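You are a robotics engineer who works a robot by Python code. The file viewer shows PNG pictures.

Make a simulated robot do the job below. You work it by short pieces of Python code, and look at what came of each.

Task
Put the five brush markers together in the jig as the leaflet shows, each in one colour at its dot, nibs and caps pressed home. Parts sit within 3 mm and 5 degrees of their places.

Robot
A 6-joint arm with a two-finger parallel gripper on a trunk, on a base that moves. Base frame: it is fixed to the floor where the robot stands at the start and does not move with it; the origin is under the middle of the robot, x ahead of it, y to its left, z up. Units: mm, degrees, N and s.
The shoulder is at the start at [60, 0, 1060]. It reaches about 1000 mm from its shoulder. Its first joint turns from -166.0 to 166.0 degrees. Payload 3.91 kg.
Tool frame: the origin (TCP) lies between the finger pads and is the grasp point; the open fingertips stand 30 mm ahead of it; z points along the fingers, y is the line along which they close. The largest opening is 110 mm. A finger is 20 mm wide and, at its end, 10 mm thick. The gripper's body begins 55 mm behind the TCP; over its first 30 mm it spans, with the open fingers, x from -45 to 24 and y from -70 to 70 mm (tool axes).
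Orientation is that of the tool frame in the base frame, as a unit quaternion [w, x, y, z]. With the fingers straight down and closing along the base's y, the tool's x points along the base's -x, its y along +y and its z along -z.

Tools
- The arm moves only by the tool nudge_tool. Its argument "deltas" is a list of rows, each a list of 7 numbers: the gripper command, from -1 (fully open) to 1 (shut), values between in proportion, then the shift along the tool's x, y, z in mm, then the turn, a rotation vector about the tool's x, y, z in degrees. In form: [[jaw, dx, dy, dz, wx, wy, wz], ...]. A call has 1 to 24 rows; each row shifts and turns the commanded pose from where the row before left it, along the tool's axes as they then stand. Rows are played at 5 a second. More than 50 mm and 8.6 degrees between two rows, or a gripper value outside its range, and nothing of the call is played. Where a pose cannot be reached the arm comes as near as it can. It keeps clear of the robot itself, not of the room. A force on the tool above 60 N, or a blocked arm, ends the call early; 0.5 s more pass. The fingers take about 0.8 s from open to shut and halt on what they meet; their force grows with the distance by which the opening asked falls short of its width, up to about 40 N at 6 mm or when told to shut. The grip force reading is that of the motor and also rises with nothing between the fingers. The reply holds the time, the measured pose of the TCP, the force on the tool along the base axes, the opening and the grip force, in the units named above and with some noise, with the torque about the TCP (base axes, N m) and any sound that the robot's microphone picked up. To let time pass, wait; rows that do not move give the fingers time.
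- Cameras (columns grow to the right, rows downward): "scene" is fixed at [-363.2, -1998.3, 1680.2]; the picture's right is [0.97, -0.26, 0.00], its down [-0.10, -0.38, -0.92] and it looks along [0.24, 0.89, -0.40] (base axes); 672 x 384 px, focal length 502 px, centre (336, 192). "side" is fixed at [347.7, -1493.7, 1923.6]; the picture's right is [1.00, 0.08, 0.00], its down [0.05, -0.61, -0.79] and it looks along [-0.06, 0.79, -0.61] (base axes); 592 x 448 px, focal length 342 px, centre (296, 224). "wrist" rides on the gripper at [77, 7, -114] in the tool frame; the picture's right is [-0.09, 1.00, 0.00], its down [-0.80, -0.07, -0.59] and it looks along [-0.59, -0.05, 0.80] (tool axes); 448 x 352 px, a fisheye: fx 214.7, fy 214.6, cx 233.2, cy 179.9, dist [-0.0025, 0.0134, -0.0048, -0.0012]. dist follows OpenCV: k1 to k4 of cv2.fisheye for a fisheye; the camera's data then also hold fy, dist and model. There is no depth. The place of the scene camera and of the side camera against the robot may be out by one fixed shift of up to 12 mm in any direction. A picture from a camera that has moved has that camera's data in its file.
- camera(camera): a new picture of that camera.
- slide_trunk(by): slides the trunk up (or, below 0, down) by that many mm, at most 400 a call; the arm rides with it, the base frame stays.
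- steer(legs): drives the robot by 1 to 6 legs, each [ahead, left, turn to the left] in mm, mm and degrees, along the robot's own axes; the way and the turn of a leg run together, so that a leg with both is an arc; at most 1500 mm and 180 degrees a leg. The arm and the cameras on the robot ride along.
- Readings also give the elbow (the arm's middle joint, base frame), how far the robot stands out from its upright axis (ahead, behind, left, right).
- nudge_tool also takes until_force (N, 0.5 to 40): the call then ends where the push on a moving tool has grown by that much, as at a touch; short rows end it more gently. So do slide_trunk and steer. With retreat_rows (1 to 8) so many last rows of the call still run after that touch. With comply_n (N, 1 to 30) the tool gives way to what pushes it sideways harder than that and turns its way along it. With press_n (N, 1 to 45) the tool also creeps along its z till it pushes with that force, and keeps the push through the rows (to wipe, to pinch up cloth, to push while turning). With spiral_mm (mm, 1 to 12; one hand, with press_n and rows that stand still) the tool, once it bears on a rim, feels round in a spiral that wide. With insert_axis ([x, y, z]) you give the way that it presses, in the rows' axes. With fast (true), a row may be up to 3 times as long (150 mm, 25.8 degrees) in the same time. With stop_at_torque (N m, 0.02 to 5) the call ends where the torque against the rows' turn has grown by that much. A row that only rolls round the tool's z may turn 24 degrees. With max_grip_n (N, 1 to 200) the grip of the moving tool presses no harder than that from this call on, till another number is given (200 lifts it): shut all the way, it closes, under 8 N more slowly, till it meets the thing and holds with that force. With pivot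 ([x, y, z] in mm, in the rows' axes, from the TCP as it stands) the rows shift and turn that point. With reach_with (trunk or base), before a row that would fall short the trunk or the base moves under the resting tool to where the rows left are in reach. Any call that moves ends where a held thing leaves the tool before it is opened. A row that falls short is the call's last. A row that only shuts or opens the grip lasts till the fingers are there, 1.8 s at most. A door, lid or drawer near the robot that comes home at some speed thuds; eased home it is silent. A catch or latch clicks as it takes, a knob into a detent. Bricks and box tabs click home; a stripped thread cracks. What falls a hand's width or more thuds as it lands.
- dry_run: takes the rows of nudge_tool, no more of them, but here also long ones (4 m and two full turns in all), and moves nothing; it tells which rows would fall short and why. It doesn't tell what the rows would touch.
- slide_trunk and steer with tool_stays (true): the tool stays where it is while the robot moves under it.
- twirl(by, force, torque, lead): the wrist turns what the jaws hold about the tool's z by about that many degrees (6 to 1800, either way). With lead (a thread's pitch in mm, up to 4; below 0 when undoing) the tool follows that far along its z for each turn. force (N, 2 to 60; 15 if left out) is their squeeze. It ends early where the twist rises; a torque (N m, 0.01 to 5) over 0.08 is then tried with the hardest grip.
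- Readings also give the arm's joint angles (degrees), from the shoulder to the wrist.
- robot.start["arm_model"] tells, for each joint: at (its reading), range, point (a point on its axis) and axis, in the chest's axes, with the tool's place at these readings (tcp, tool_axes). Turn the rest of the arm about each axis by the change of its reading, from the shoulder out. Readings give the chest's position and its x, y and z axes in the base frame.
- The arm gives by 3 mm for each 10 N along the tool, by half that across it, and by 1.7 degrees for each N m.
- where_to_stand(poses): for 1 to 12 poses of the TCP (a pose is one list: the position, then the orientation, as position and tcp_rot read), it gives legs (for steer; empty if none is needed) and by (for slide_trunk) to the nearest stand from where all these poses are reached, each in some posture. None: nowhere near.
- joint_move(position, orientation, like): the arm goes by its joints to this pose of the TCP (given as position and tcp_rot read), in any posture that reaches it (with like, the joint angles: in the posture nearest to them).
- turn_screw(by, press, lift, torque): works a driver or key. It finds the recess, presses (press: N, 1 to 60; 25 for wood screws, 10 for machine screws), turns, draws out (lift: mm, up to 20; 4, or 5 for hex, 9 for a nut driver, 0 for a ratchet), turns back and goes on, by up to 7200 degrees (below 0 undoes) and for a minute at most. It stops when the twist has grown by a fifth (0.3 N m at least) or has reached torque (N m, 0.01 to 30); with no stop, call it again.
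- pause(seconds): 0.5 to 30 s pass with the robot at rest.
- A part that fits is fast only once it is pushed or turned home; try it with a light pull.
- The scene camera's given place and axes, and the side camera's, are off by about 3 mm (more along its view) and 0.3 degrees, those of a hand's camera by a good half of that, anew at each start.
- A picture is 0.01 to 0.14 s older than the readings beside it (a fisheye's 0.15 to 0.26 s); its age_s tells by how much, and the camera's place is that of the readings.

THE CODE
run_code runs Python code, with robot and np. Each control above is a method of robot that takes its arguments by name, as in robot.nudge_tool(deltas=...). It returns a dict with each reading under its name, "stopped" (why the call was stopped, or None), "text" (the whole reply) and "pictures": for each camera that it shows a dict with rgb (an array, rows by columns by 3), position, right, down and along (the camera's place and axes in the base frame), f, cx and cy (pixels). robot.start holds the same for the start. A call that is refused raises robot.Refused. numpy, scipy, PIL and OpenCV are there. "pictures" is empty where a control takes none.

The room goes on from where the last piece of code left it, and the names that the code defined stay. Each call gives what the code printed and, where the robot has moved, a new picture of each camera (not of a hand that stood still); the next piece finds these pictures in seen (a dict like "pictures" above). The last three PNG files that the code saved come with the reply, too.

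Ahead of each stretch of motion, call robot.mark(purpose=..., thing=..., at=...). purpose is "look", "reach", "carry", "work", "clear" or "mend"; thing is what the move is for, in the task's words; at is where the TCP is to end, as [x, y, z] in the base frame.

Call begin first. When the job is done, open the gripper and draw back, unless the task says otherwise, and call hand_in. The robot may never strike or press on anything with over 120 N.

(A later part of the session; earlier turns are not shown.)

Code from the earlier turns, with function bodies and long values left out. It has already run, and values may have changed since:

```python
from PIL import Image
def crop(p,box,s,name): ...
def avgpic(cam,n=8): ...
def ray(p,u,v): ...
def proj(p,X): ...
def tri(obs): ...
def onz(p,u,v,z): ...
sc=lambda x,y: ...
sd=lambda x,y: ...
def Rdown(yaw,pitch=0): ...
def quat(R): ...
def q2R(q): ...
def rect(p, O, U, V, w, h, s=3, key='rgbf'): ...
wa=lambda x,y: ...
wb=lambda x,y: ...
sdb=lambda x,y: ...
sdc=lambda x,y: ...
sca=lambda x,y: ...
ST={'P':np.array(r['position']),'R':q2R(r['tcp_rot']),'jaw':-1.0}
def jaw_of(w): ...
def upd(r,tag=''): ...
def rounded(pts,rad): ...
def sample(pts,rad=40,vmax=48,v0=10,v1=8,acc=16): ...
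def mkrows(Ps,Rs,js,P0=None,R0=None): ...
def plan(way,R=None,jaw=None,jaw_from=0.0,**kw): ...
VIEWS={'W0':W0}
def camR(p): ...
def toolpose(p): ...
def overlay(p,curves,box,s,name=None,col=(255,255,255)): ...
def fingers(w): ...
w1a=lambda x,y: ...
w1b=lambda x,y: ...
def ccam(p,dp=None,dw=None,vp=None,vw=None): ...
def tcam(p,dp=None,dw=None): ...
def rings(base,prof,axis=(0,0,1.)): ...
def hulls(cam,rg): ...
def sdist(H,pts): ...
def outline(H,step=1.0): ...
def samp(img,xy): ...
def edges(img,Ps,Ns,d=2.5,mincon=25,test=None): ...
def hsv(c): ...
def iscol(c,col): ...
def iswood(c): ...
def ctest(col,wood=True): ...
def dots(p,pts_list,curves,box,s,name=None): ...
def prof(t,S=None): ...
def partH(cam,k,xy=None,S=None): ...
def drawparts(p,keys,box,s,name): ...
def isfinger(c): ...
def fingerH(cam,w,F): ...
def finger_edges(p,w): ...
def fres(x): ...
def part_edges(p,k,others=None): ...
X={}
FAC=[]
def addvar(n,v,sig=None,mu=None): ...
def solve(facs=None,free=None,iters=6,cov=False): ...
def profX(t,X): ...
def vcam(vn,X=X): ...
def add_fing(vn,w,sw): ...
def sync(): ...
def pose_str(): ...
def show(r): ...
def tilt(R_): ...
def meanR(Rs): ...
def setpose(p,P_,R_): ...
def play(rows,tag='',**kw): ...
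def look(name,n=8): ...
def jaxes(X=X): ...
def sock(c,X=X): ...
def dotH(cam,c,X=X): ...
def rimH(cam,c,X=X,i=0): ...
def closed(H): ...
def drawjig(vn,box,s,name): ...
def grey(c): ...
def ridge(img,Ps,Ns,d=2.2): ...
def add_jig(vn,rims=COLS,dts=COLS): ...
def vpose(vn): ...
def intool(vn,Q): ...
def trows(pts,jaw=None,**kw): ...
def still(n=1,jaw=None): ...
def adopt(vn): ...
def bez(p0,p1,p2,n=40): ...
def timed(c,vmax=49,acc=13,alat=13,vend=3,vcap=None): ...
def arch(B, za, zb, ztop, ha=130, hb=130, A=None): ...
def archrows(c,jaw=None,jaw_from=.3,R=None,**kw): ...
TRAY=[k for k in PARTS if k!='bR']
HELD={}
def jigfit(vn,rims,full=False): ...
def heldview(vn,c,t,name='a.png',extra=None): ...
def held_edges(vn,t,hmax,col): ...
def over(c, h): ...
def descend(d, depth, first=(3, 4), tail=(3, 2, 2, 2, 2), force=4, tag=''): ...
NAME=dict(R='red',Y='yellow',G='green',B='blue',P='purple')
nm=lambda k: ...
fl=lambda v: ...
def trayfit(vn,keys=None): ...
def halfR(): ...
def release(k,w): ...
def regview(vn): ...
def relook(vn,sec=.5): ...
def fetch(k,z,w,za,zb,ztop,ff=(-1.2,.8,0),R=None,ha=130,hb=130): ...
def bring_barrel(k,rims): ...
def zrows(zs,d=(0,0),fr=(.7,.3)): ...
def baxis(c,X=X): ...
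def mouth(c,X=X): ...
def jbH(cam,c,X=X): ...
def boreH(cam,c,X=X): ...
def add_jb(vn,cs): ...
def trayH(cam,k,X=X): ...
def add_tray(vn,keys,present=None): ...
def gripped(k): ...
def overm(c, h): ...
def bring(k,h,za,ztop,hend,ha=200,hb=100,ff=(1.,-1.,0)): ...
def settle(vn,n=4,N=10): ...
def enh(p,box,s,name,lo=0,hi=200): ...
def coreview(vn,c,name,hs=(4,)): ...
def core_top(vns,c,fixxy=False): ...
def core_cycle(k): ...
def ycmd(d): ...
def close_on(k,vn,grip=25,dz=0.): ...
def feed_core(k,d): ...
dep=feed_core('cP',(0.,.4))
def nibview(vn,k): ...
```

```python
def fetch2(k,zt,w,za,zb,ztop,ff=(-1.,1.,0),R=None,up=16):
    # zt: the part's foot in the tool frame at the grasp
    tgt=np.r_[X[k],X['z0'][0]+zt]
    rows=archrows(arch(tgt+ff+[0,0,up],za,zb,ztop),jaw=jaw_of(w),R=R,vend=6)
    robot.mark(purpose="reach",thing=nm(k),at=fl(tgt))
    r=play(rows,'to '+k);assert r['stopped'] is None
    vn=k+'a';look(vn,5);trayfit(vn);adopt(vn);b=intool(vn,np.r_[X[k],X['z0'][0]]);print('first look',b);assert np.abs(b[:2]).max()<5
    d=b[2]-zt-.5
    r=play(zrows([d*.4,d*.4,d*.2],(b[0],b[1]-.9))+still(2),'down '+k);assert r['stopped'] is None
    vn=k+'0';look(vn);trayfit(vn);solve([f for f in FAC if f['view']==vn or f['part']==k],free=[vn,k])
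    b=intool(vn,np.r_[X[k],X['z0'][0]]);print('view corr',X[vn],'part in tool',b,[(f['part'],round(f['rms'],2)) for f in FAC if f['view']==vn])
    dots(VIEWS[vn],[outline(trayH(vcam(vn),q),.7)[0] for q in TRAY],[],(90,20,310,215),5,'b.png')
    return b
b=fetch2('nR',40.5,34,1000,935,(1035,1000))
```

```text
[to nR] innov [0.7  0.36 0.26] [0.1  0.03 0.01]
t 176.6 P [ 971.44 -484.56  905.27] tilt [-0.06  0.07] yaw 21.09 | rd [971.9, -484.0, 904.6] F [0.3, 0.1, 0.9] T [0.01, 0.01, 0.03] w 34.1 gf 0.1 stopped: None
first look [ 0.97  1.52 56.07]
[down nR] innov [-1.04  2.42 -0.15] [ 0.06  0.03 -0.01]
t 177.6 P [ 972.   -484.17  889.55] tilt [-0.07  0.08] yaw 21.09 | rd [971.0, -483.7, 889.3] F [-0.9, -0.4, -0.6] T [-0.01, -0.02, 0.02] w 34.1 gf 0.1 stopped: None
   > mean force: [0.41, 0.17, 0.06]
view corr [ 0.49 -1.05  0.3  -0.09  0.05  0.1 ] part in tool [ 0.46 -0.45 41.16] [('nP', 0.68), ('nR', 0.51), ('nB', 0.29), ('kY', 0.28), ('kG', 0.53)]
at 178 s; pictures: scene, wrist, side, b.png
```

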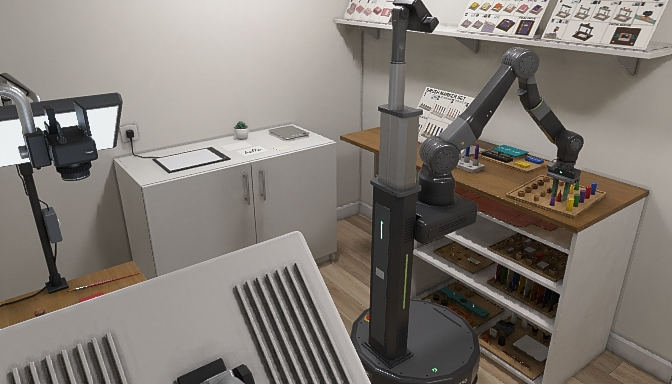

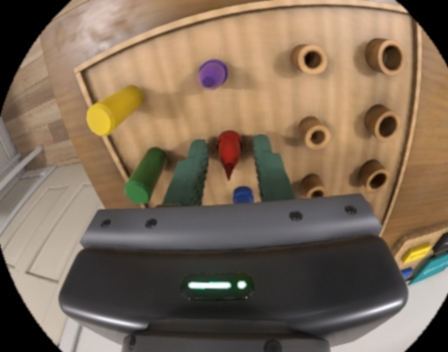

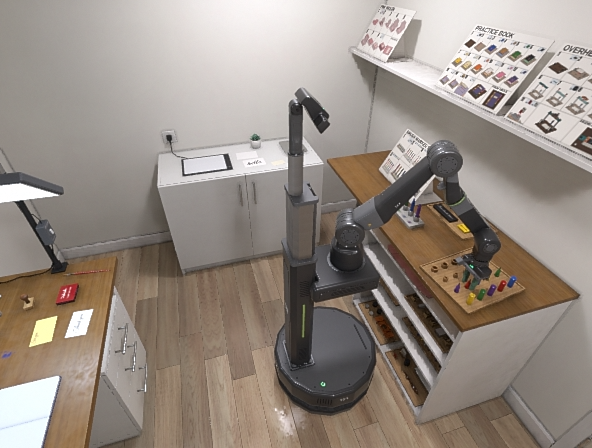

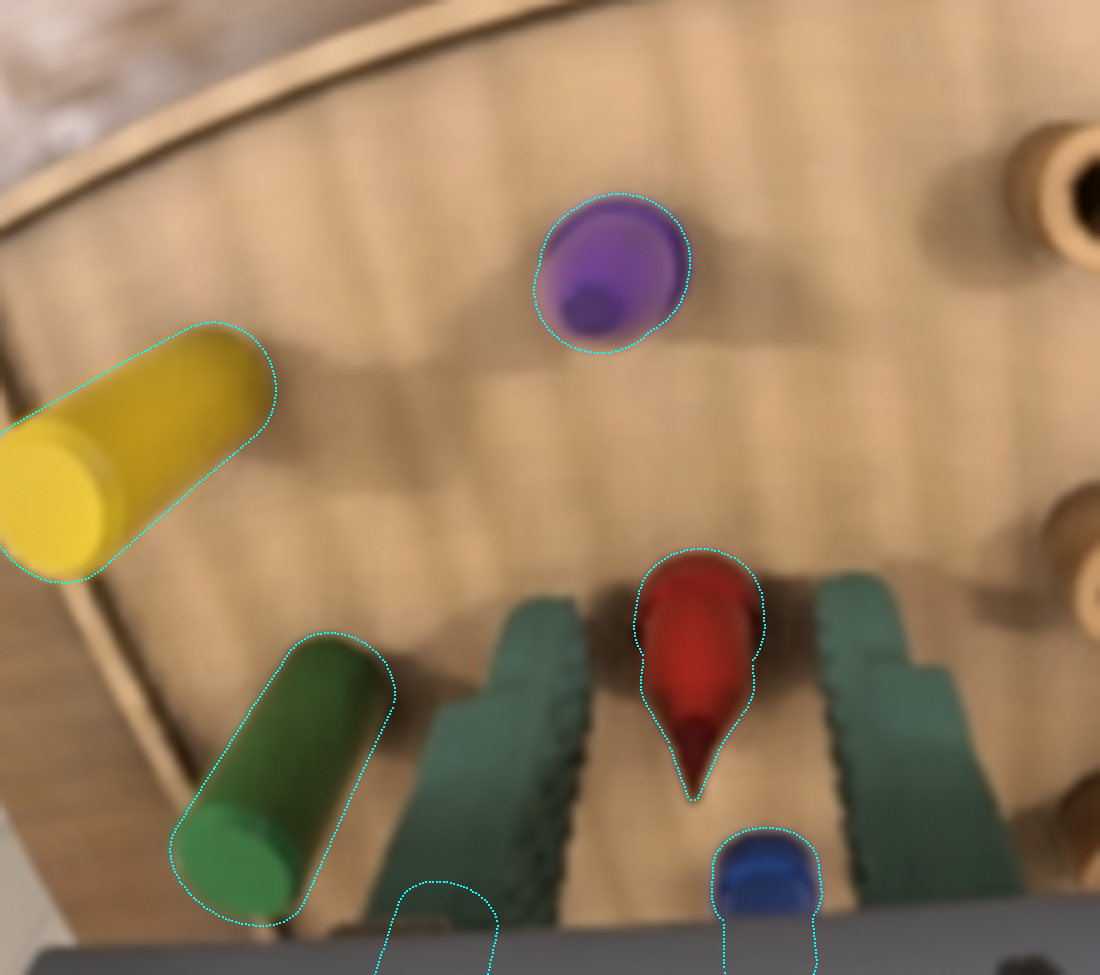

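```python
def bring2(k,h1,h2,za,ztop,hend,ff=(1.5,-1.,0),ha=170,hb=110):
    c=k[1];tgt=overm(c,h1)
    rows=archrows(arch(tgt+ff,ST['P'][2]+za,tgt[2]+2,ztop,ha=ha,hb=hb),vend=5)
    robot.mark(purpose="carry",thing=nm(k)+" onto the "+NAME[c]+" marker",at=fl(overm(c,hend)))
    r=play(rows,'carry '+k);assert r['stopped'] is None and r['gripper_width']>10
    vn=k+'b';look(vn,5);jigfit(vn,'');adopt(vn);m=intool(vn,mouth(c))-HELD['b'];print('first look',m);assert np.abs(m[:2]).max()<6
    d=m[2]-h2-.7
    r=play(zrows([d*.4,d*.4,d*.2],(m[0],m[1]+.9))+still(2),'near '+k);assert r['stopped'] is None
    vn=k+'1';look(vn,12);jigfit(vn,'');adopt(vn)
    m=intool(vn,mouth(c));print('view corr',X[vn],'mouth in tool',m,'held',HELD['b'],[round(f['rms'],2) for f in FAC if f['view']==vn])
    return m
close_on('nR','nR0',grip=200);gripped('nR')
heldview('nRg','R','n','b.png')
m=bring2('nR',34,20,15,(1030,1052),-7)
heldview('nR1','R','n',extra=[outline(jbH(vcam('nR1'),'R'),.7)[0]])
```

```text
[grip nR] innov [-0.98  0.98 -0.2 ] [-0.01  0.1  -0.01]
t 178.6 P [ 972.09 -485.    889.7 ] tilt [-0.09  0.08] yaw 21.09 | rd [971.1, -483.8, 889.4] F [0.5, -1.1, -0.5] T [0.0, -0.02, -0.01] w 14.3 gf 40.2 stopped: None
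   > mean force: [0.1, 0.01, -0.32]
after grip: foot in tool [ 0.38 -0.3  40.72] before [ 0.46  0.   41.16]
[carry nR] innov [-2.53  2.39  0.06] [ 0.04  0.06 -0.02]
t 183.8 P [ 765.9   138.13 1023.93] tilt [-0.1   0.09] yaw 21.08 | rd [766.4, 137.1, 1022.9] F [0.0, 0.4, 0.1] T [-0.03, -0.02, -0.03] w 14.3 gf 40.3 stopped: None
first look [-0.44 -2.6  34.22]
[near nR] innov [ 0.85 -1.14 -1.35] [ 0.04  0.06 -0.02]
t 185.0 P [ 766.94  137.12 1010.14] tilt [-0.12  0.1 ] yaw 21.08 | rd [767.7, 136.0, 1008.9] F [-0.4, -0.4, -0.1] T [0.03, -0.01, -0.02] w 14.3 gf 39.9 stopped: None
   > mean force: [-0.19, 0.07, 0.06]
view corr [ 0.63 -0.62 -0.41  0.01  0.    0.01] mouth in tool [ 0.87  0.36 60.56] held [ 0.38  0.   40.72] [0.12, 0.08, 0.26, 0.15, 0.11]
at 185 s; pictures: scene, wrist, side, b.png, a.png
```

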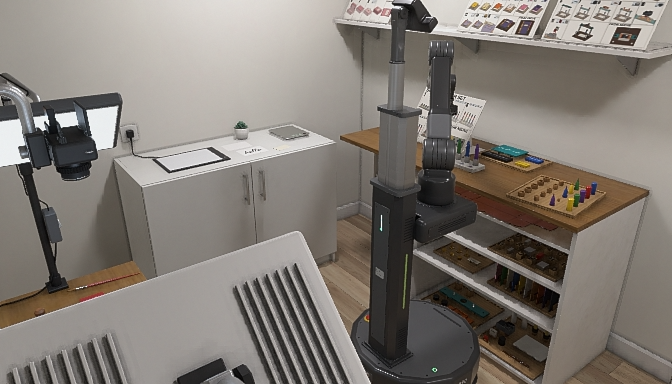

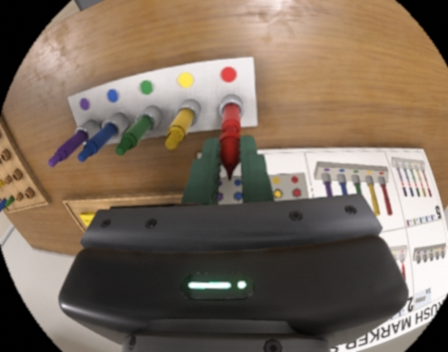

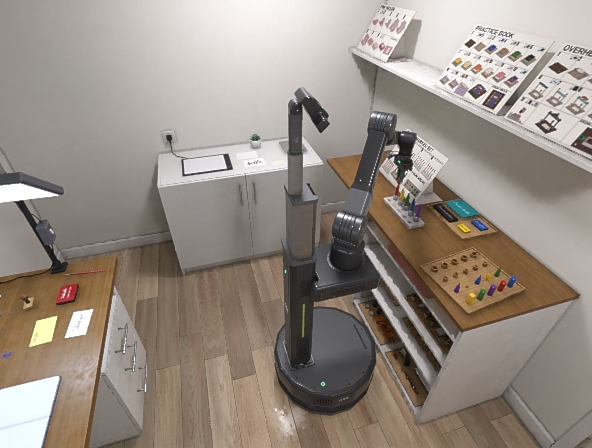

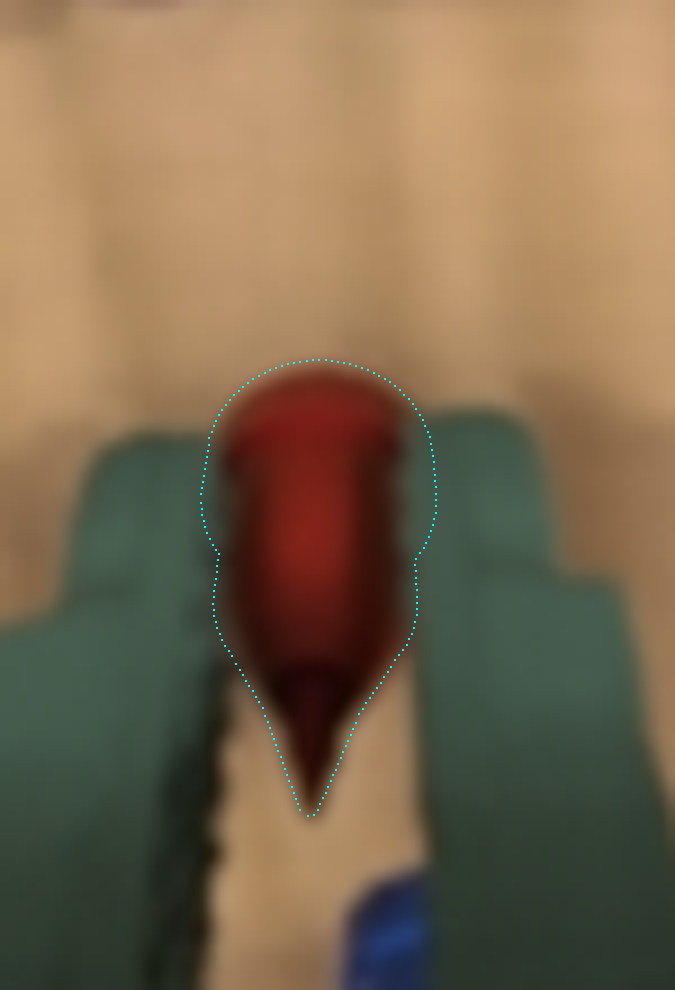

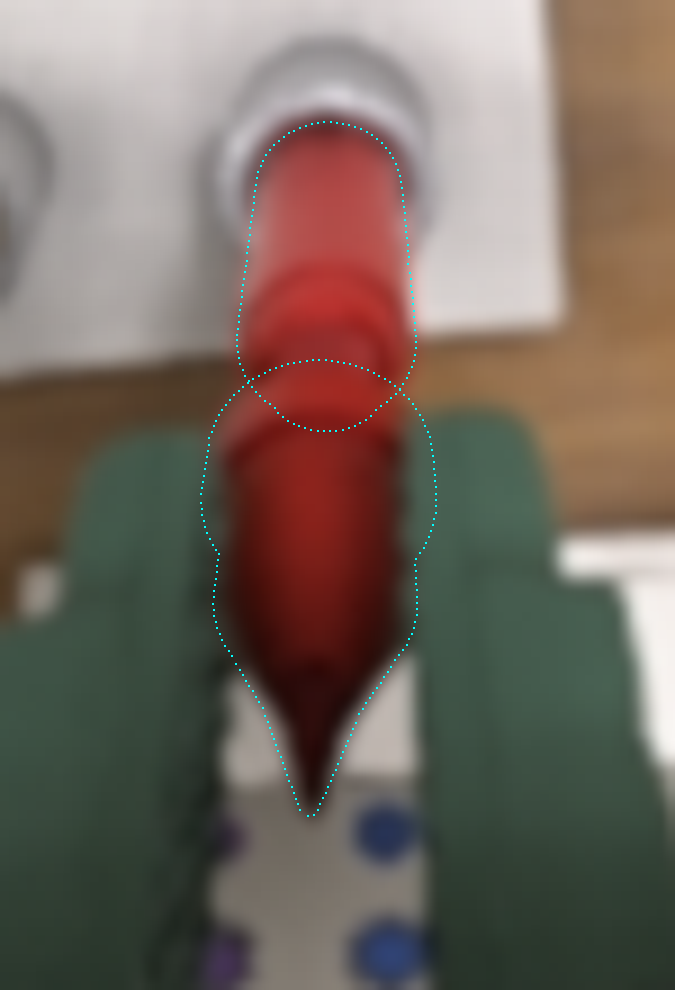

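```python
r=play(zrows([2,2,2,3,4,3,2,1.5,1.5,1.5,1.5,1.5,1.5,1.5,1.5],(.3,.3)),'nR on',until_force=6)
def where(vn,c):
    look(vn);jigfit(vn,'');adopt(vn);m=intool(vn,mouth(c));print('mouth in tool',m,'foot below mouth',round(HELD['b'][2]-m[2],2));return m
where('nR2','R');heldview('nR2','R','n',extra=[outline(jbH(vcam('nR2'),'R'),.7)[0]])
```

```text
[nR on] innov [ 0.08 -1.31  2.8 ] [ 0.09 -0.17  0.  ]
t 188.5 P [767.15 135.47 982.51] tilt [-0.08  0.12] yaw 21.08 | rd [766.9, 135.1, 981.4] F [1.1, 0.2, 2.6] T [0.05, -0.1, -0.03] w 14.3 gf 40.0 stopped: None
   > heard: snap
mouth in tool [-0.02  1.18 33.01] foot below mouth 7.7
at 189 s; pictures: scene, wrist, side, a.png
```

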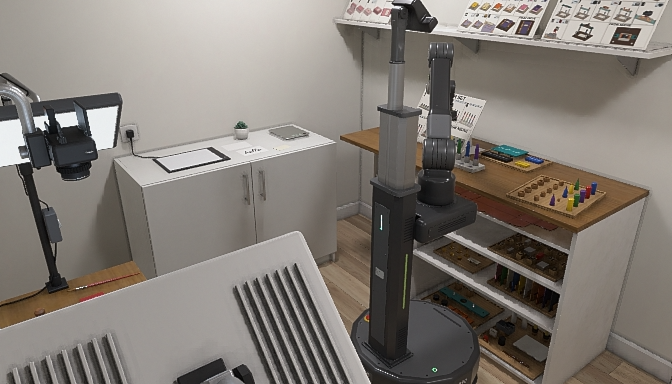

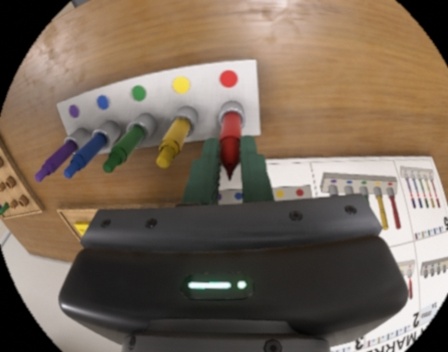

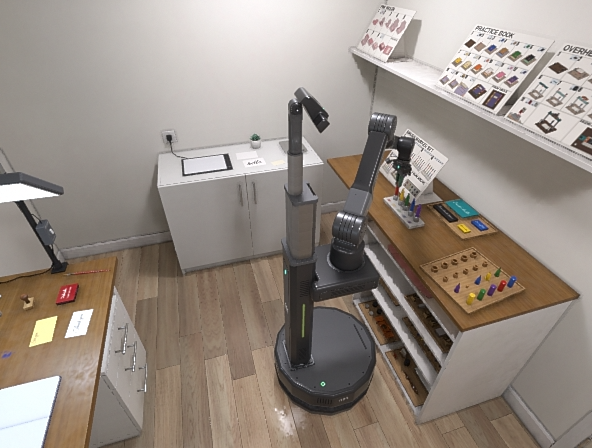

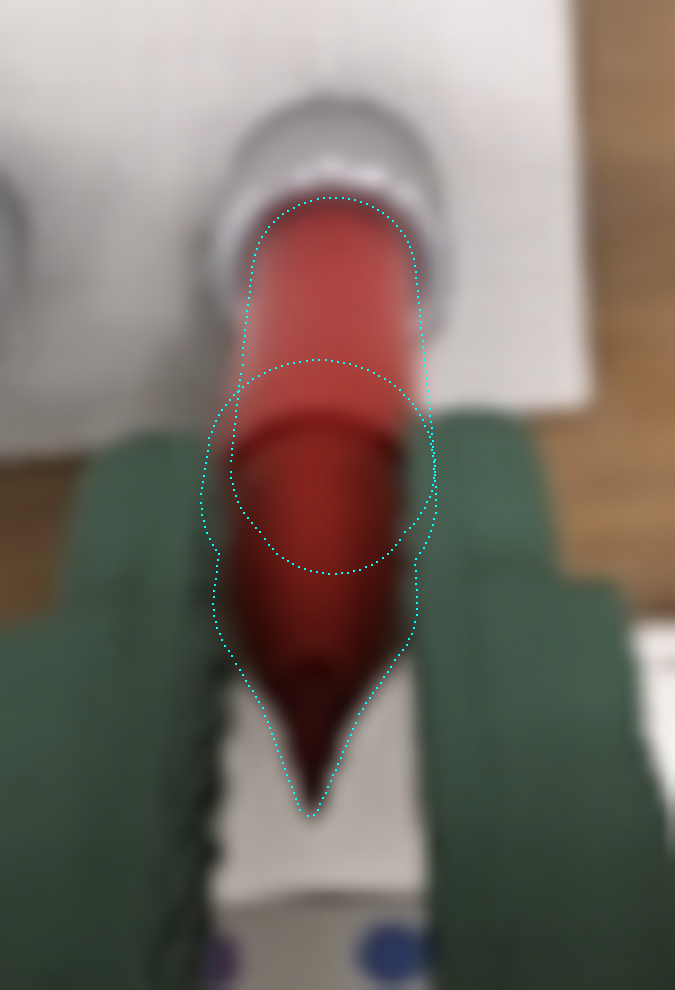

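```python
robot.mark(purpose="work",thing="red nib: press home and try with a light pull",at=fl(ST['P']))
r=play(zrows([1.5,1.5,1.2]),'nR press',until_force=12)
where('nR3','R')
r=play(zrows([-3,-3,-2,-2]),'nR pull',until_force=20 if r['contact_force'][2]>8 else 5)
where('nR4','R')
Image.fromarray(np.hstack([np.array(overlay(VIEWS[v],[],(200,95,262,190),7)) for v in ('nR2','nR3','nR4')])).save('a.png')
```

```text
[nR press] innov [-0.32  1.21  3.41] [ 0.05 -0.2  -0.  ]
t 189.3 P [766.85 136.68 981.37] tilt [-0.03  0.13] yaw 21.08 | rd [766.7, 136.6, 982.0] F [0.0, -0.6, 11.8] T [-0.13, -0.07, 0.0] w 14.3 gf 39.6 stopped: None
mouth in tool [ 0.3   0.18 32.17] foot below mouth 8.54
[nR pull] innov [ 0.73 -0.6  -6.03] [-0.07  0.09  0.02]
t 190.4 P [767.11 136.33 985.35] tilt [-0.05  0.12] yaw 21.08 | rd [768.3, 136.1, 984.8] F [0.4, 0.2, 0.0] T [0.0, 0.01, 0.01] w 14.3 gf 39.7 stopped: None
mouth in tool [-0.01  0.65 33.88] foot below mouth 6.84
at 190 s; pictures: scene, wrist, side, a.png
```

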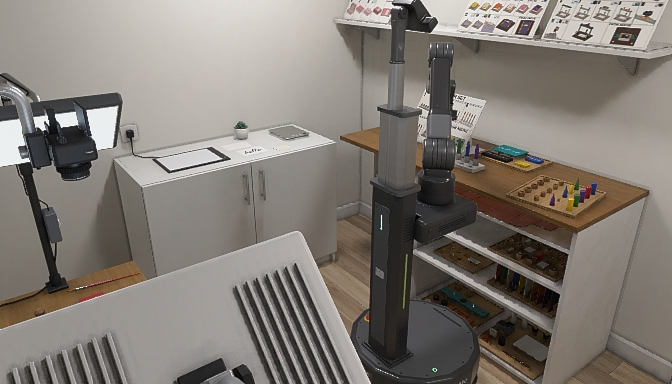

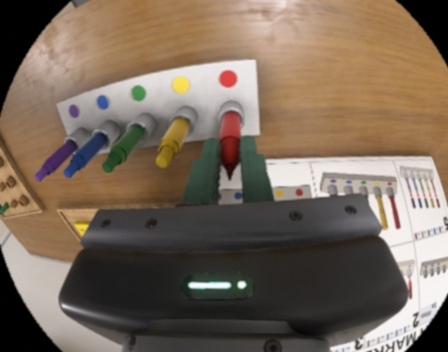

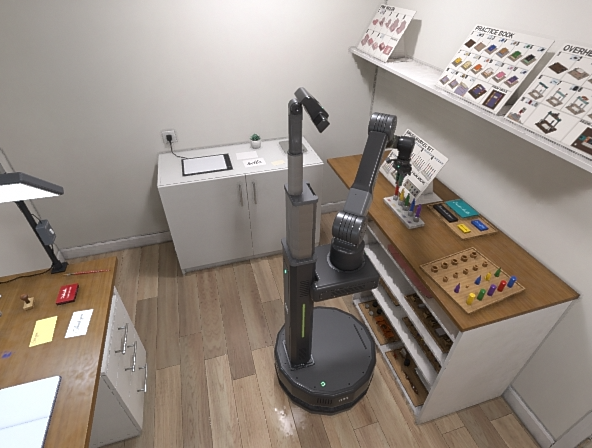

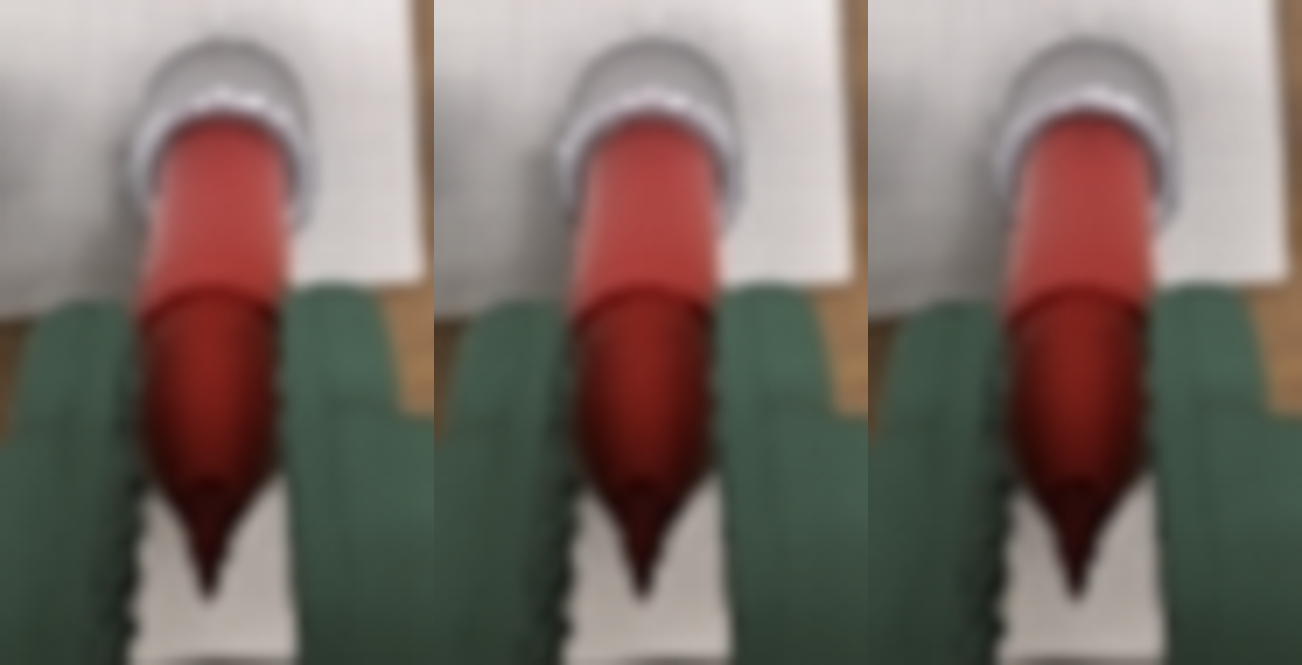

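```python
relook('nR5');jigfit('nR5','');adopt('nR5');print(intool('nR5',mouth('R')))
def strip(vs,name,box=(212,105,250,150),s=9):
    Image.fromarray(np.hstack([np.array(overlay(VIEWS[v],[],box,s)) for v in vs])).save(name)
strip(('nR1','nR3','nR5'),'a.png',s=11)
for v in ('nR3','nR5'): print(VIEWS[v]['rgbf'][122:138,229:233].mean(1).round(0).T)
```

```text
[ 0.26  0.56 35.65]
[[172. 172. 171. 171. 171. 171. 171. 170. 170. 170. 170. 169. 163. 146. 128. 122.]
 [ 70.  71.  70.  70.  70.  69.  68.  66.  65.  63.  63.  62.  58.  44.  31.  28.]
 [ 67.  67.  66.  66.  66.  65.  63.  62.  60.  58.  57.  57.  53.  40.  27.  24.]]
[[173. 173. 173. 172. 172. 171. 171. 170. 170. 170. 170. 169. 162. 145. 129. 123.]
 [ 69.  69.  69.  68.  68.  67.  65.  64.  62.  61.  60.  60.  56.  43.  30.  27.]
 [ 65.  65.  65.  64.  63.  62.  60.  59.  57.  56.  54.  54.  50.  38.  26.  23.]]
at 191 s; pictures: scene, wrist, side, a.png
```

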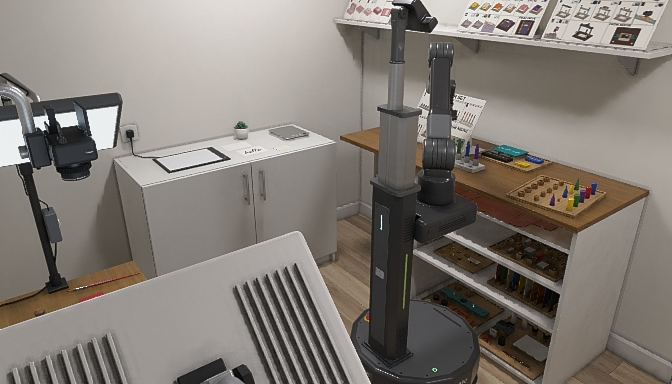

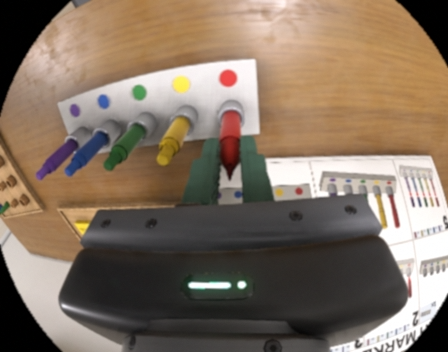

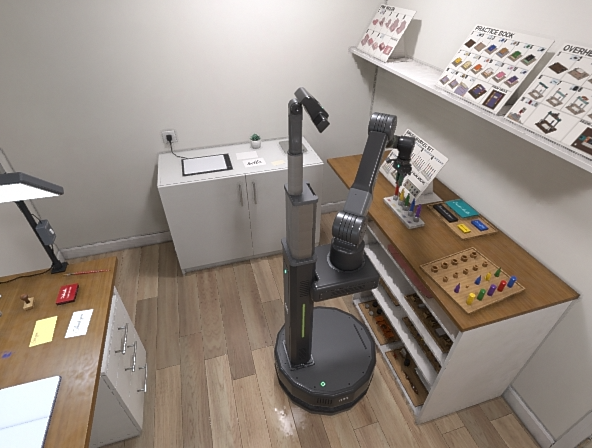

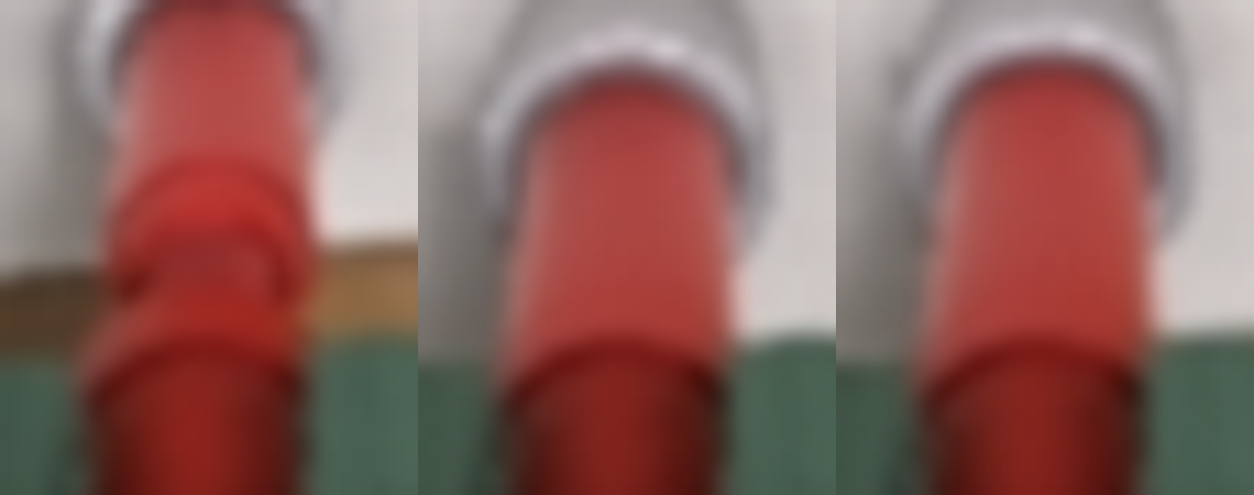

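```python
def setback(k,w,d=4.5):
    robot.mark(purpose="work",thing=NAME[k[1]]+" marker: seat it again in the jig",at=fl(ST['P']-[0,0,d-1]))
    r=play(zrows([d*.4,d*.3,d*.3,1.]),k+' back',until_force=3)
    release(k,w);look(k+'e');jigfit(k+'e','');adopt(k+'e');print('mouth in tool',intool(k+'e',mouth(k[1])))
def nib_cycle(k):
    c=k[1];b=fetch2(k,40.5,34,1030,935,(1062,1005));assert np.abs(b[:2]).max()<2.5
    close_on(k,k+'0',grip=200);gripped(k)
    m=bring2(k,34,20,15,(1030,1052),-7)
    heldview(k+'1',c,'n',extra=[outline(jbH(vcam(k+'1'),c),.7)[0]])
    return m
setback('nR',31)
m=nib_cycle('nY')
```

```text
[nR back] innov [0.29 1.19 2.2 ] [-0.06  0.09  0.03]
t 191.9 P [767.08 136.58 981.5 ] tilt [-0.09  0.09] yaw 21.09 | rd [766.8, 137.8, 980.9] F [0.3, -0.2, 0.9] T [-0.05, 0.01, 0.0] w 14.3 gf 40.1 stopped: None
[release nR] innov [ 0.01  0.23 -0.91] [-0.17  0.11 -0.  ]
t 192.7 P [767.09 136.64 981.05] tilt [-0.11  0.05] yaw 21.09 | rd [767.4, 137.4, 980.0] F [0.3, 0.2, 0.0] T [0.01, 0.04, -0.02] w 31.4 gf 0.1 stopped: None
   > mean force: [0.08, 0.18, 0.75]
mouth in tool [ 0.32  0.6  31.35]
[to nY] innov [ 0.03 -0.47  2.61] [ 0.1  -0.1  -0.01]
t 197.9 P [1069.43 -431.94  907.7 ] tilt [-0.09  0.07] yaw 21.09 | rd [1069.5, -432.2, 907.1] F [0.4, 0.1, 0.6] T [0.0, 0.0, -0.02] w 34.3 gf 0.1 stopped: None
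first look [-0.41  2.9  58.98]
[down nY] innov [-0.75  3.87 -1.25] [ 0.09  0.01 -0.  ]
t 199.0 P [1070.52 -429.49  888.36] tilt [-0.09  0.09] yaw 21.09 | rd [1070.6, -429.8, 887.9] F [0.4, 0.7, -0.2] T [0.0, -0.01, -0.02] w 34.3 gf 0.0 stopped: None
   > mean force: [0.1, -0.05, -0.22]
view corr [ 0.29 -1.66  0.5  -0.09  0.05  0.02] part in tool [ 0.69 -1.04 40.16] [('nB', 0.39), ('nY', 0.61), ('nG', 0.18), ('kG', 0.29), ('kP', 0.41), ('kR', 0.56)]
[grip nY] innov [-0.91  2.44 -0.5 ] [ 0.07  0.1  -0.  ]
t 200.2 P [1070.65 -429.56  888.59] tilt [-0.11  0.11] yaw 21.09 | rd [1070.6, -429.9, 887.8] F [0.1, 0.5, 0.3] T [-0.05, -0.01, -0.01] w 14.1 gf 40.1 stopped: None
   > mean force: [0.11, 0.13, -0.03]
after grip: foot in tool [ 0.78 -0.88 40.25] before [ 0.69  0.   40.16]
[carry nY] innov [-2.09 -0.78 -2.44] [-0.01 -0.01 -0.01]
t 204.8 P [ 785.49   86.6  1020.99] tilt [-0.11  0.11] yaw 21.09 | rd [785.8, 85.9, 1021.0] F [1.2, -0.3, -0.5] T [-0.02, 0.01, 0.02] w 14.1 gf 39.7 stopped: None
first look [-0.2  -0.02 31.54]
[near nY] innov [1.41 0.6  0.62] [-0.01 -0.09 -0.05]
t 205.9 P [ 786.23   89.1  1010.32] tilt [-0.09  0.1 ] yaw 21.07 | rd [787.8, 90.0, 1010.6] F [0.1, -0.5, 1.2] T [-0.02, -0.01, -0.01] w 14.1 gf 39.8 stopped: None
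   > mean force: [0.35, 0.38, 0.13]
view corr [-0.05 -0.    0.12  0.02  0.01  0.03] mouth in tool [ 1.21 -0.96 61.26] held [ 0.78  0.   40.25] [0.11, 0.1, 0.23, 0.25, 0.1]
at 206 s; pictures: scene, wrist, side, b.png, a.png
```

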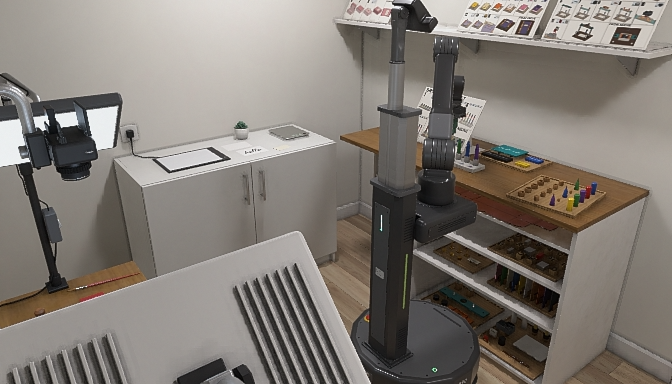

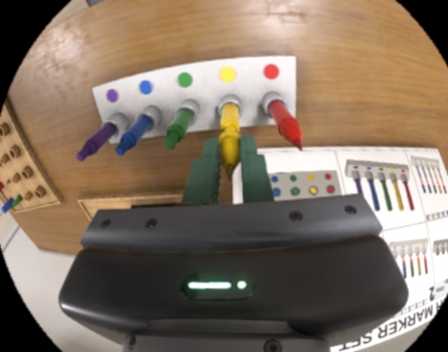

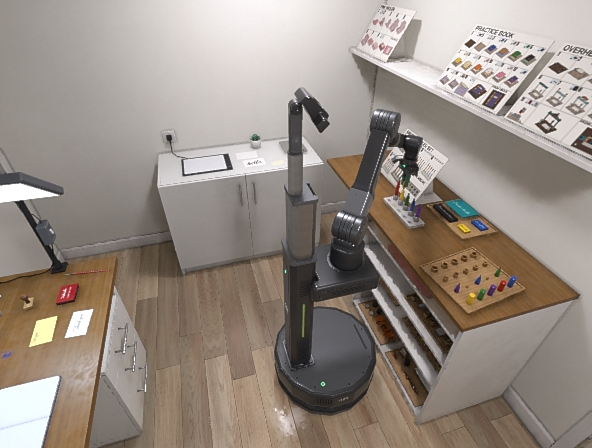

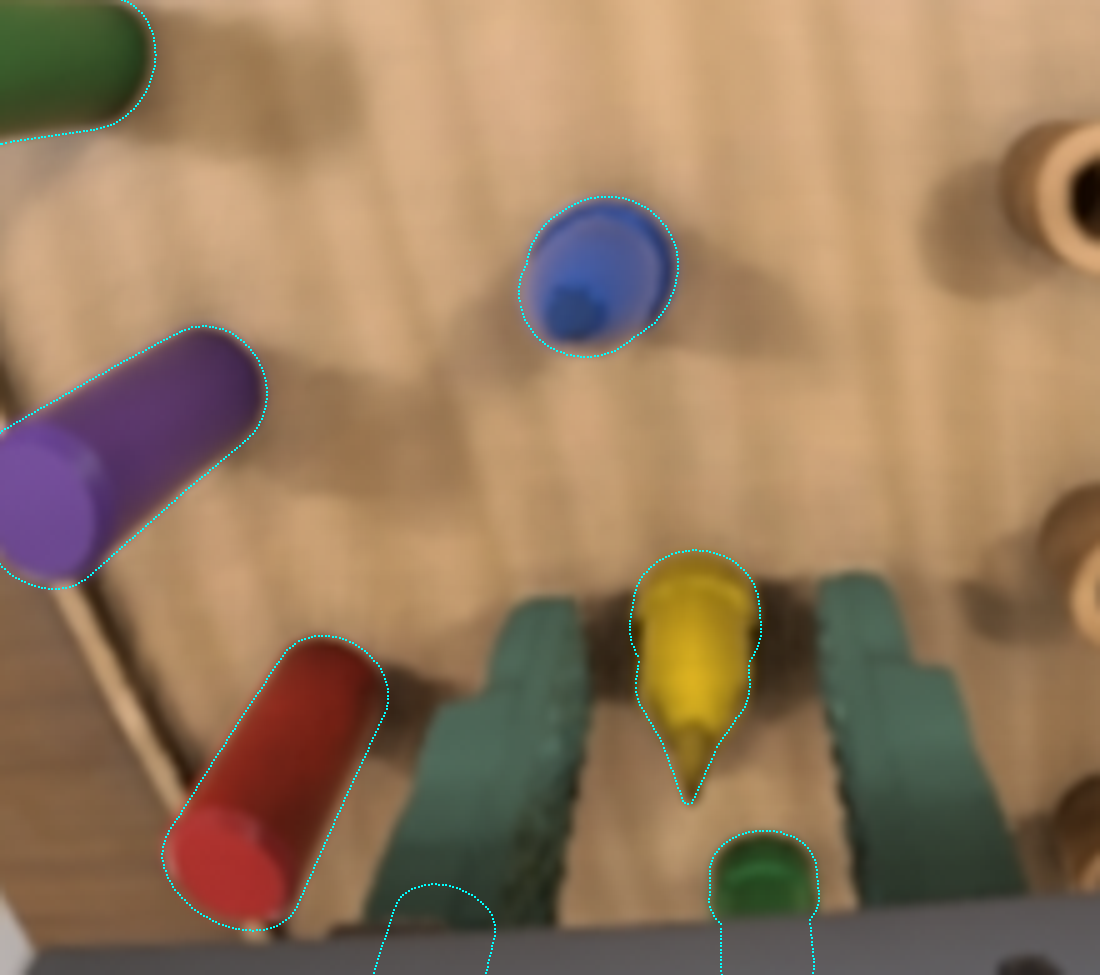

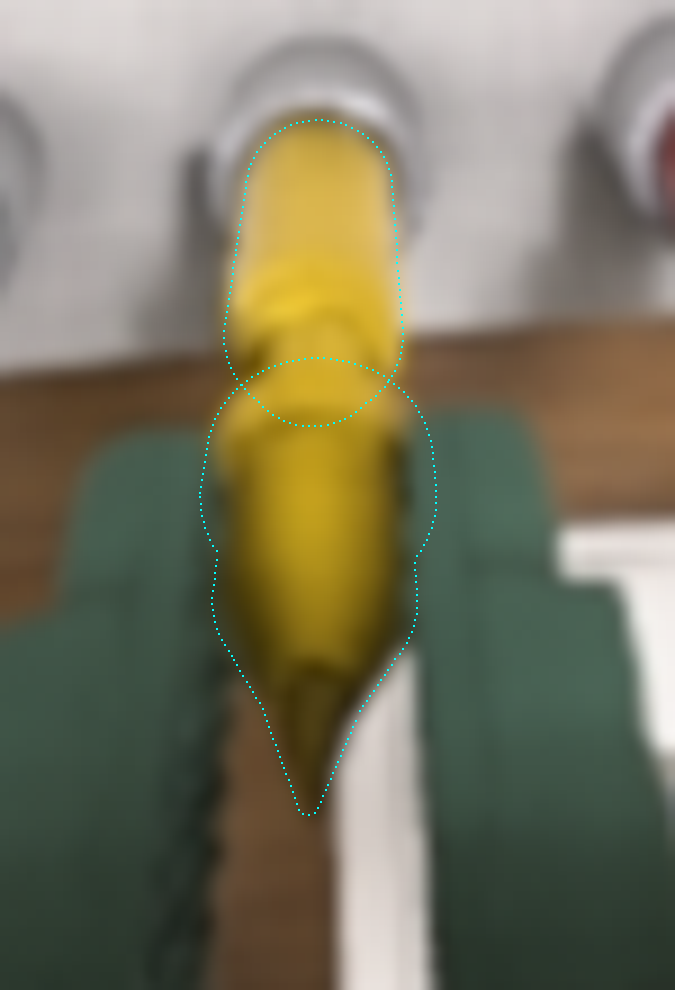

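```python
def press_on(k,d,travel,force=14,soft=6):
    # travel: to the seat; then 5 mm more of aim for the press
    head=[2,2,2];tail=[2,1.5,1.5,1.5,1.5,1.5,1.5,1.5,1.5];mid=travel+5-sum(head)-sum(tail);n=int(np.ceil(mid/4))
    robot.mark(purpose="work",thing=nm(k)+": press home and try with a light pull",at=fl(ST['P']-[0,0,travel]))
    r=play(zrows(head+[mid/n]*n+tail,d),k+' press',until_force=force)
    m=where(k+'2',k[1]);return r,m
def pull(k,r):
    load=max(r['contact_force'][2],0)*.3
    r=play(zrows([-(load+4.5)*f for f in (.35,.35,.3)])+still(2),k+' pull')
    m=where(k+'3',k[1]);strip((k+'1',k+'2',k+'3'),'c.png',s=11);return r,m
m=intool('nY1',mouth('Y'))-HELD['b']
r,m2=press_on('nY',(.4,-1.),m[2]+7.7)
assert 'snap' in r['text']
r,m3=pull('nY',r)
```

```text
[nY press] innov [-0.98 -0.44  2.69] [ 0.09 -0.18  0.02]
t 209.4 P [785.76  88.   979.39] tilt [-0.05  0.12] yaw 21.08 | rd [785.0, 88.1, 978.9] F [-0.5, 1.6, 8.2] T [0.02, -0.02, -0.01] w 14.1 gf 39.3 stopped: None
   > heard: snap
mouth in tool [ 0.75 -0.39 31.07] foot below mouth 9.18
[nY pull] innov [ 0.87 -0.65 -2.55] [0.02 0.05 0.04]
t 210.4 P [786.12  88.33 984.66] tilt [-0.06  0.13] yaw 21.09 | rd [786.8, 87.9, 984.5] F [0.4, -0.9, -0.6] T [0.01, -0.04, 0.01] w 14.1 gf 39.9 stopped: None
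   > mean force: [0.14, -0.37, -0.3]
mouth in tool [ 1.06  0.06 35.08] foot below mouth 5.17
at 210 s; pictures: scene, wrist, side, c.png
```

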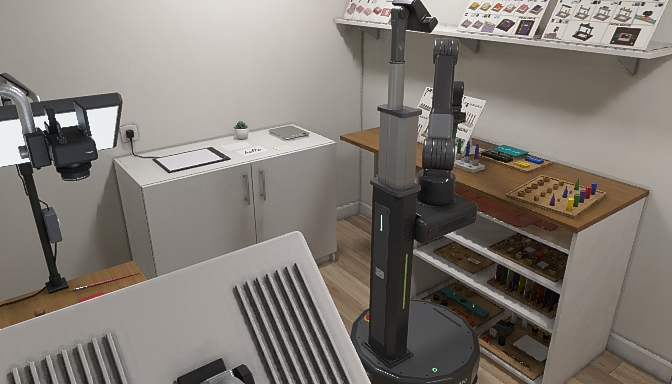

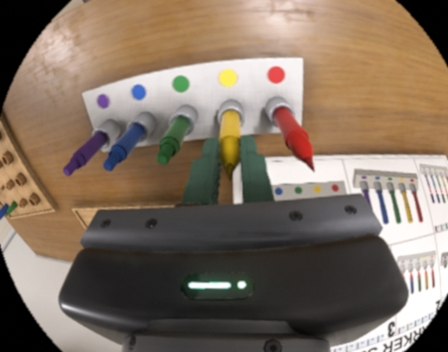

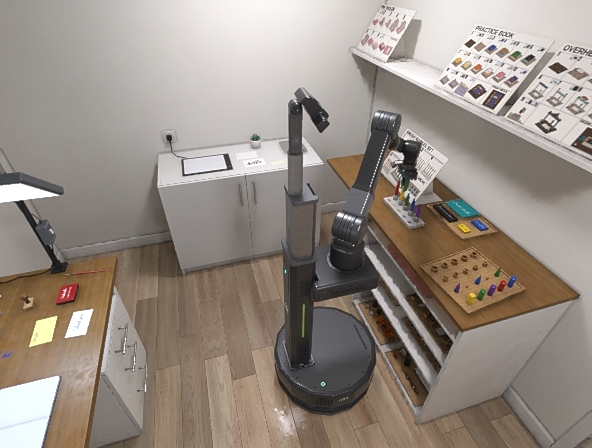

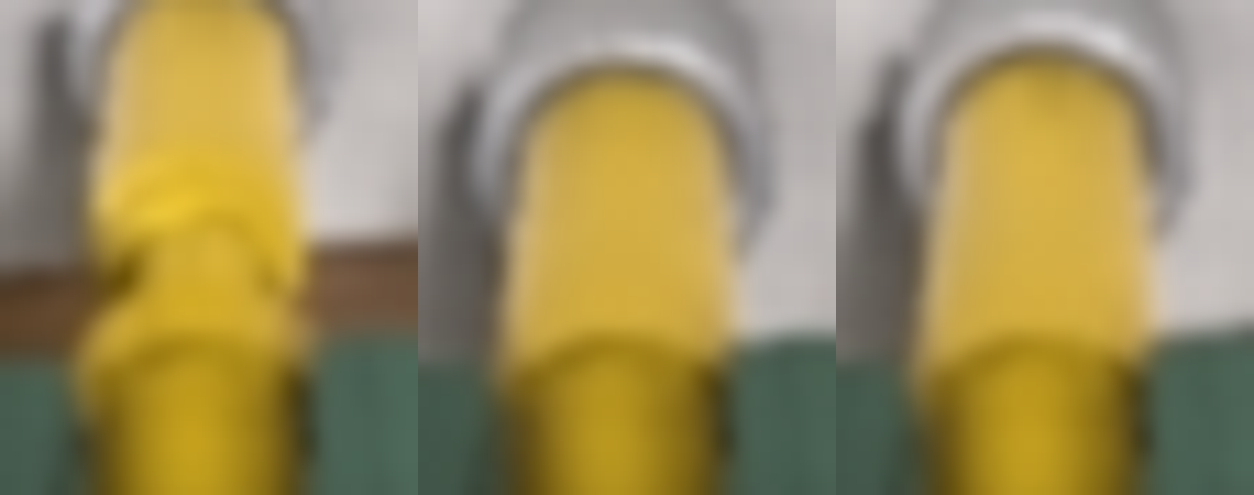

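```python
def fetch2(k,zt,w,za,zb,ztop,ff=(-1.,1.5,-.5),R=None,up=16):
    tgt=np.r_[X[k],X['z0'][0]+zt]
    rows=archrows(arch(tgt+ff+[0,0,up],za,zb,ztop),jaw=jaw_of(w),R=R,vend=6)
    robot.mark(purpose="reach",thing=nm(k),at=fl(tgt))
    r=play(rows,'to '+k);assert r['stopped'] is None
    vn=k+'a';look(vn,5);trayfit(vn);adopt(vn);b=intool(vn,np.r_[X[k],X['z0'][0]]);print('first look',b);assert np.abs(b[:2]).max()<5.5
    d=b[2]-zt-.5
    r=play(zrows([d*.4,d*.4,d*.2],(b[0]+.4,b[1]-1.5))+still(2),'down '+k);assert r['stopped'] is None
    vn=k+'0';look(vn);trayfit(vn);solve([f for f in FAC if f['view']==vn or f['part']==k],free=[vn,k])
    b=intool(vn,np.r_[X[k],X['z0'][0]]);print('view corr',X[vn],'part in tool',b,[(f['part'],round(f['rms'],2)) for f in FAC if f['view']==vn])
    dots(VIEWS[vn],[outline(trayH(vcam(vn),q),.7)[0] for q in TRAY],[],(90,20,310,215),4,'b.png')
    return b
setback('nY',31,5)
m=nib_cycle('nG')
```

```text
[nY back] innov [-0.48 -0.21  2.3 ] [ 0.06 -0.02  0.02]
t 211.9 P [785.83  88.04 980.54] tilt [-0.05  0.17] yaw 21.10 | rd [786.1, 87.6, 980.1] F [0.6, 0.4, 0.8] T [-0.02, -0.01, 0.03] w 14.1 gf 40.4 stopped: stopped in row 4: the force on the tool changed by as much as was asked; the commanded pose now lies on the row's line, as far along as the tool got
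   > stopped in row 4: the force on the tool changed by as much as was asked; the commanded pose now lies on the row's line, as far along as the tool got
[release nY] innov [-0.29  0.39  0.2 ] [-0.07 -0.02 -0.01]
t 212.6 P [785.68  88.23 980.64] tilt [-0.04  0.14] yaw 21.10 | rd [785.9, 89.4, 980.4] F [0.6, -1.1, 0.4] T [-0.01, 0.03, 0.0] w 31.5 gf 0.0 stopped: None
   > mean force: [0.02, 0.04, 0.23]
mouth in tool [ 0.51 -1.26 31.47]
[to nG] innov [-0.48 -0.34  1.3 ] [ 0.11 -0.02  0.07]
t 217.6 P [1118.24 -404.66  905.57] tilt [-0.04  0.17] yaw 21.12 | rd [1118.4, -404.9, 905.4] F [-0.9, -0.5, -0.4] T [-0.01, -0.02, -0.02] w 34.3 gf 0.1 stopped: None
first look [-1.29  1.93 57.01]
[down nG] innov [-0.39  2.67 -0.53] [ 0.03 -0.01  0.04]
t 218.7 P [1119.72 -404.78  889.42] tilt [-0.03  0.18] yaw 21.13 | rd [1119.6, -404.5, 888.6] F [0.1, -0.4, 0.1] T [0.04, 0.04, -0.02] w 34.3 gf 0.0 stopped: None
   > mean force: [-0.14, -0.05, 0.31]
view corr [ 0.69 -1.25 -0.05 -0.07  0.05  0.06] part in tool [ 0.37  0.38 40.69] [('nG', 0.41), ('kP', 0.29), ('kR', 0.42), ('kB', 0.47)]
[grip nG] innov [-0.66  1.31 -0.21] [0.02 0.09 0.03]
t 219.7 P [1120.11 -405.74  889.23] tilt [-0.06  0.18] yaw 21.14 | rd [1119.8, -404.5, 888.6] F [0.7, 0.2, -0.6] T [-0.01, 0.01, -0.02] w 14.4 gf 39.8 stopped: None
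   > mean force: [0.19, -0.07, -0.25]
after grip: foot in tool [ 0.38  0.37 41.22] before [ 0.37  0.   40.69]
[carry nG] innov [ 0.61  1.   -1.78] [ 0.01 -0.02 -0.04]
t 224.3 P [ 806.66   39.23 1022.62] tilt [-0.05  0.19] yaw 21.13 | rd [806.9, 39.9, 1022.9] F [0.2, -0.1, -0.4] T [0.0, 0.01, 0.02] w 14.4 gf 40.3 stopped: None
first look [ 1.89  0.99 32.36]
[near nG] innov [-0.43 -0.76 -0.3 ] [-0.09  0.03  0.07]
t 225.4 P [ 804.26   40.08 1011.  ] tilt [-0.06  0.17] yaw 21.14 | rd [803.7, 39.8, 1010.7] F [-0.4, -0.2, -0.3] T [0.0, -0.01, 0.02] w 14.4 gf 40.2 stopped: None
   > mean force: [0.21, -0.03, -0.32]
view corr [-0.32  0.35  0.   -0.    0.01  0.02] mouth in tool [-0.05 -1.22 61.82] held [ 0.38  0.   41.22] [0.19, 0.11, 0.07, 0.19, 0.13]
at 225 s; pictures: scene, wrist, side, b.png, a.png
```

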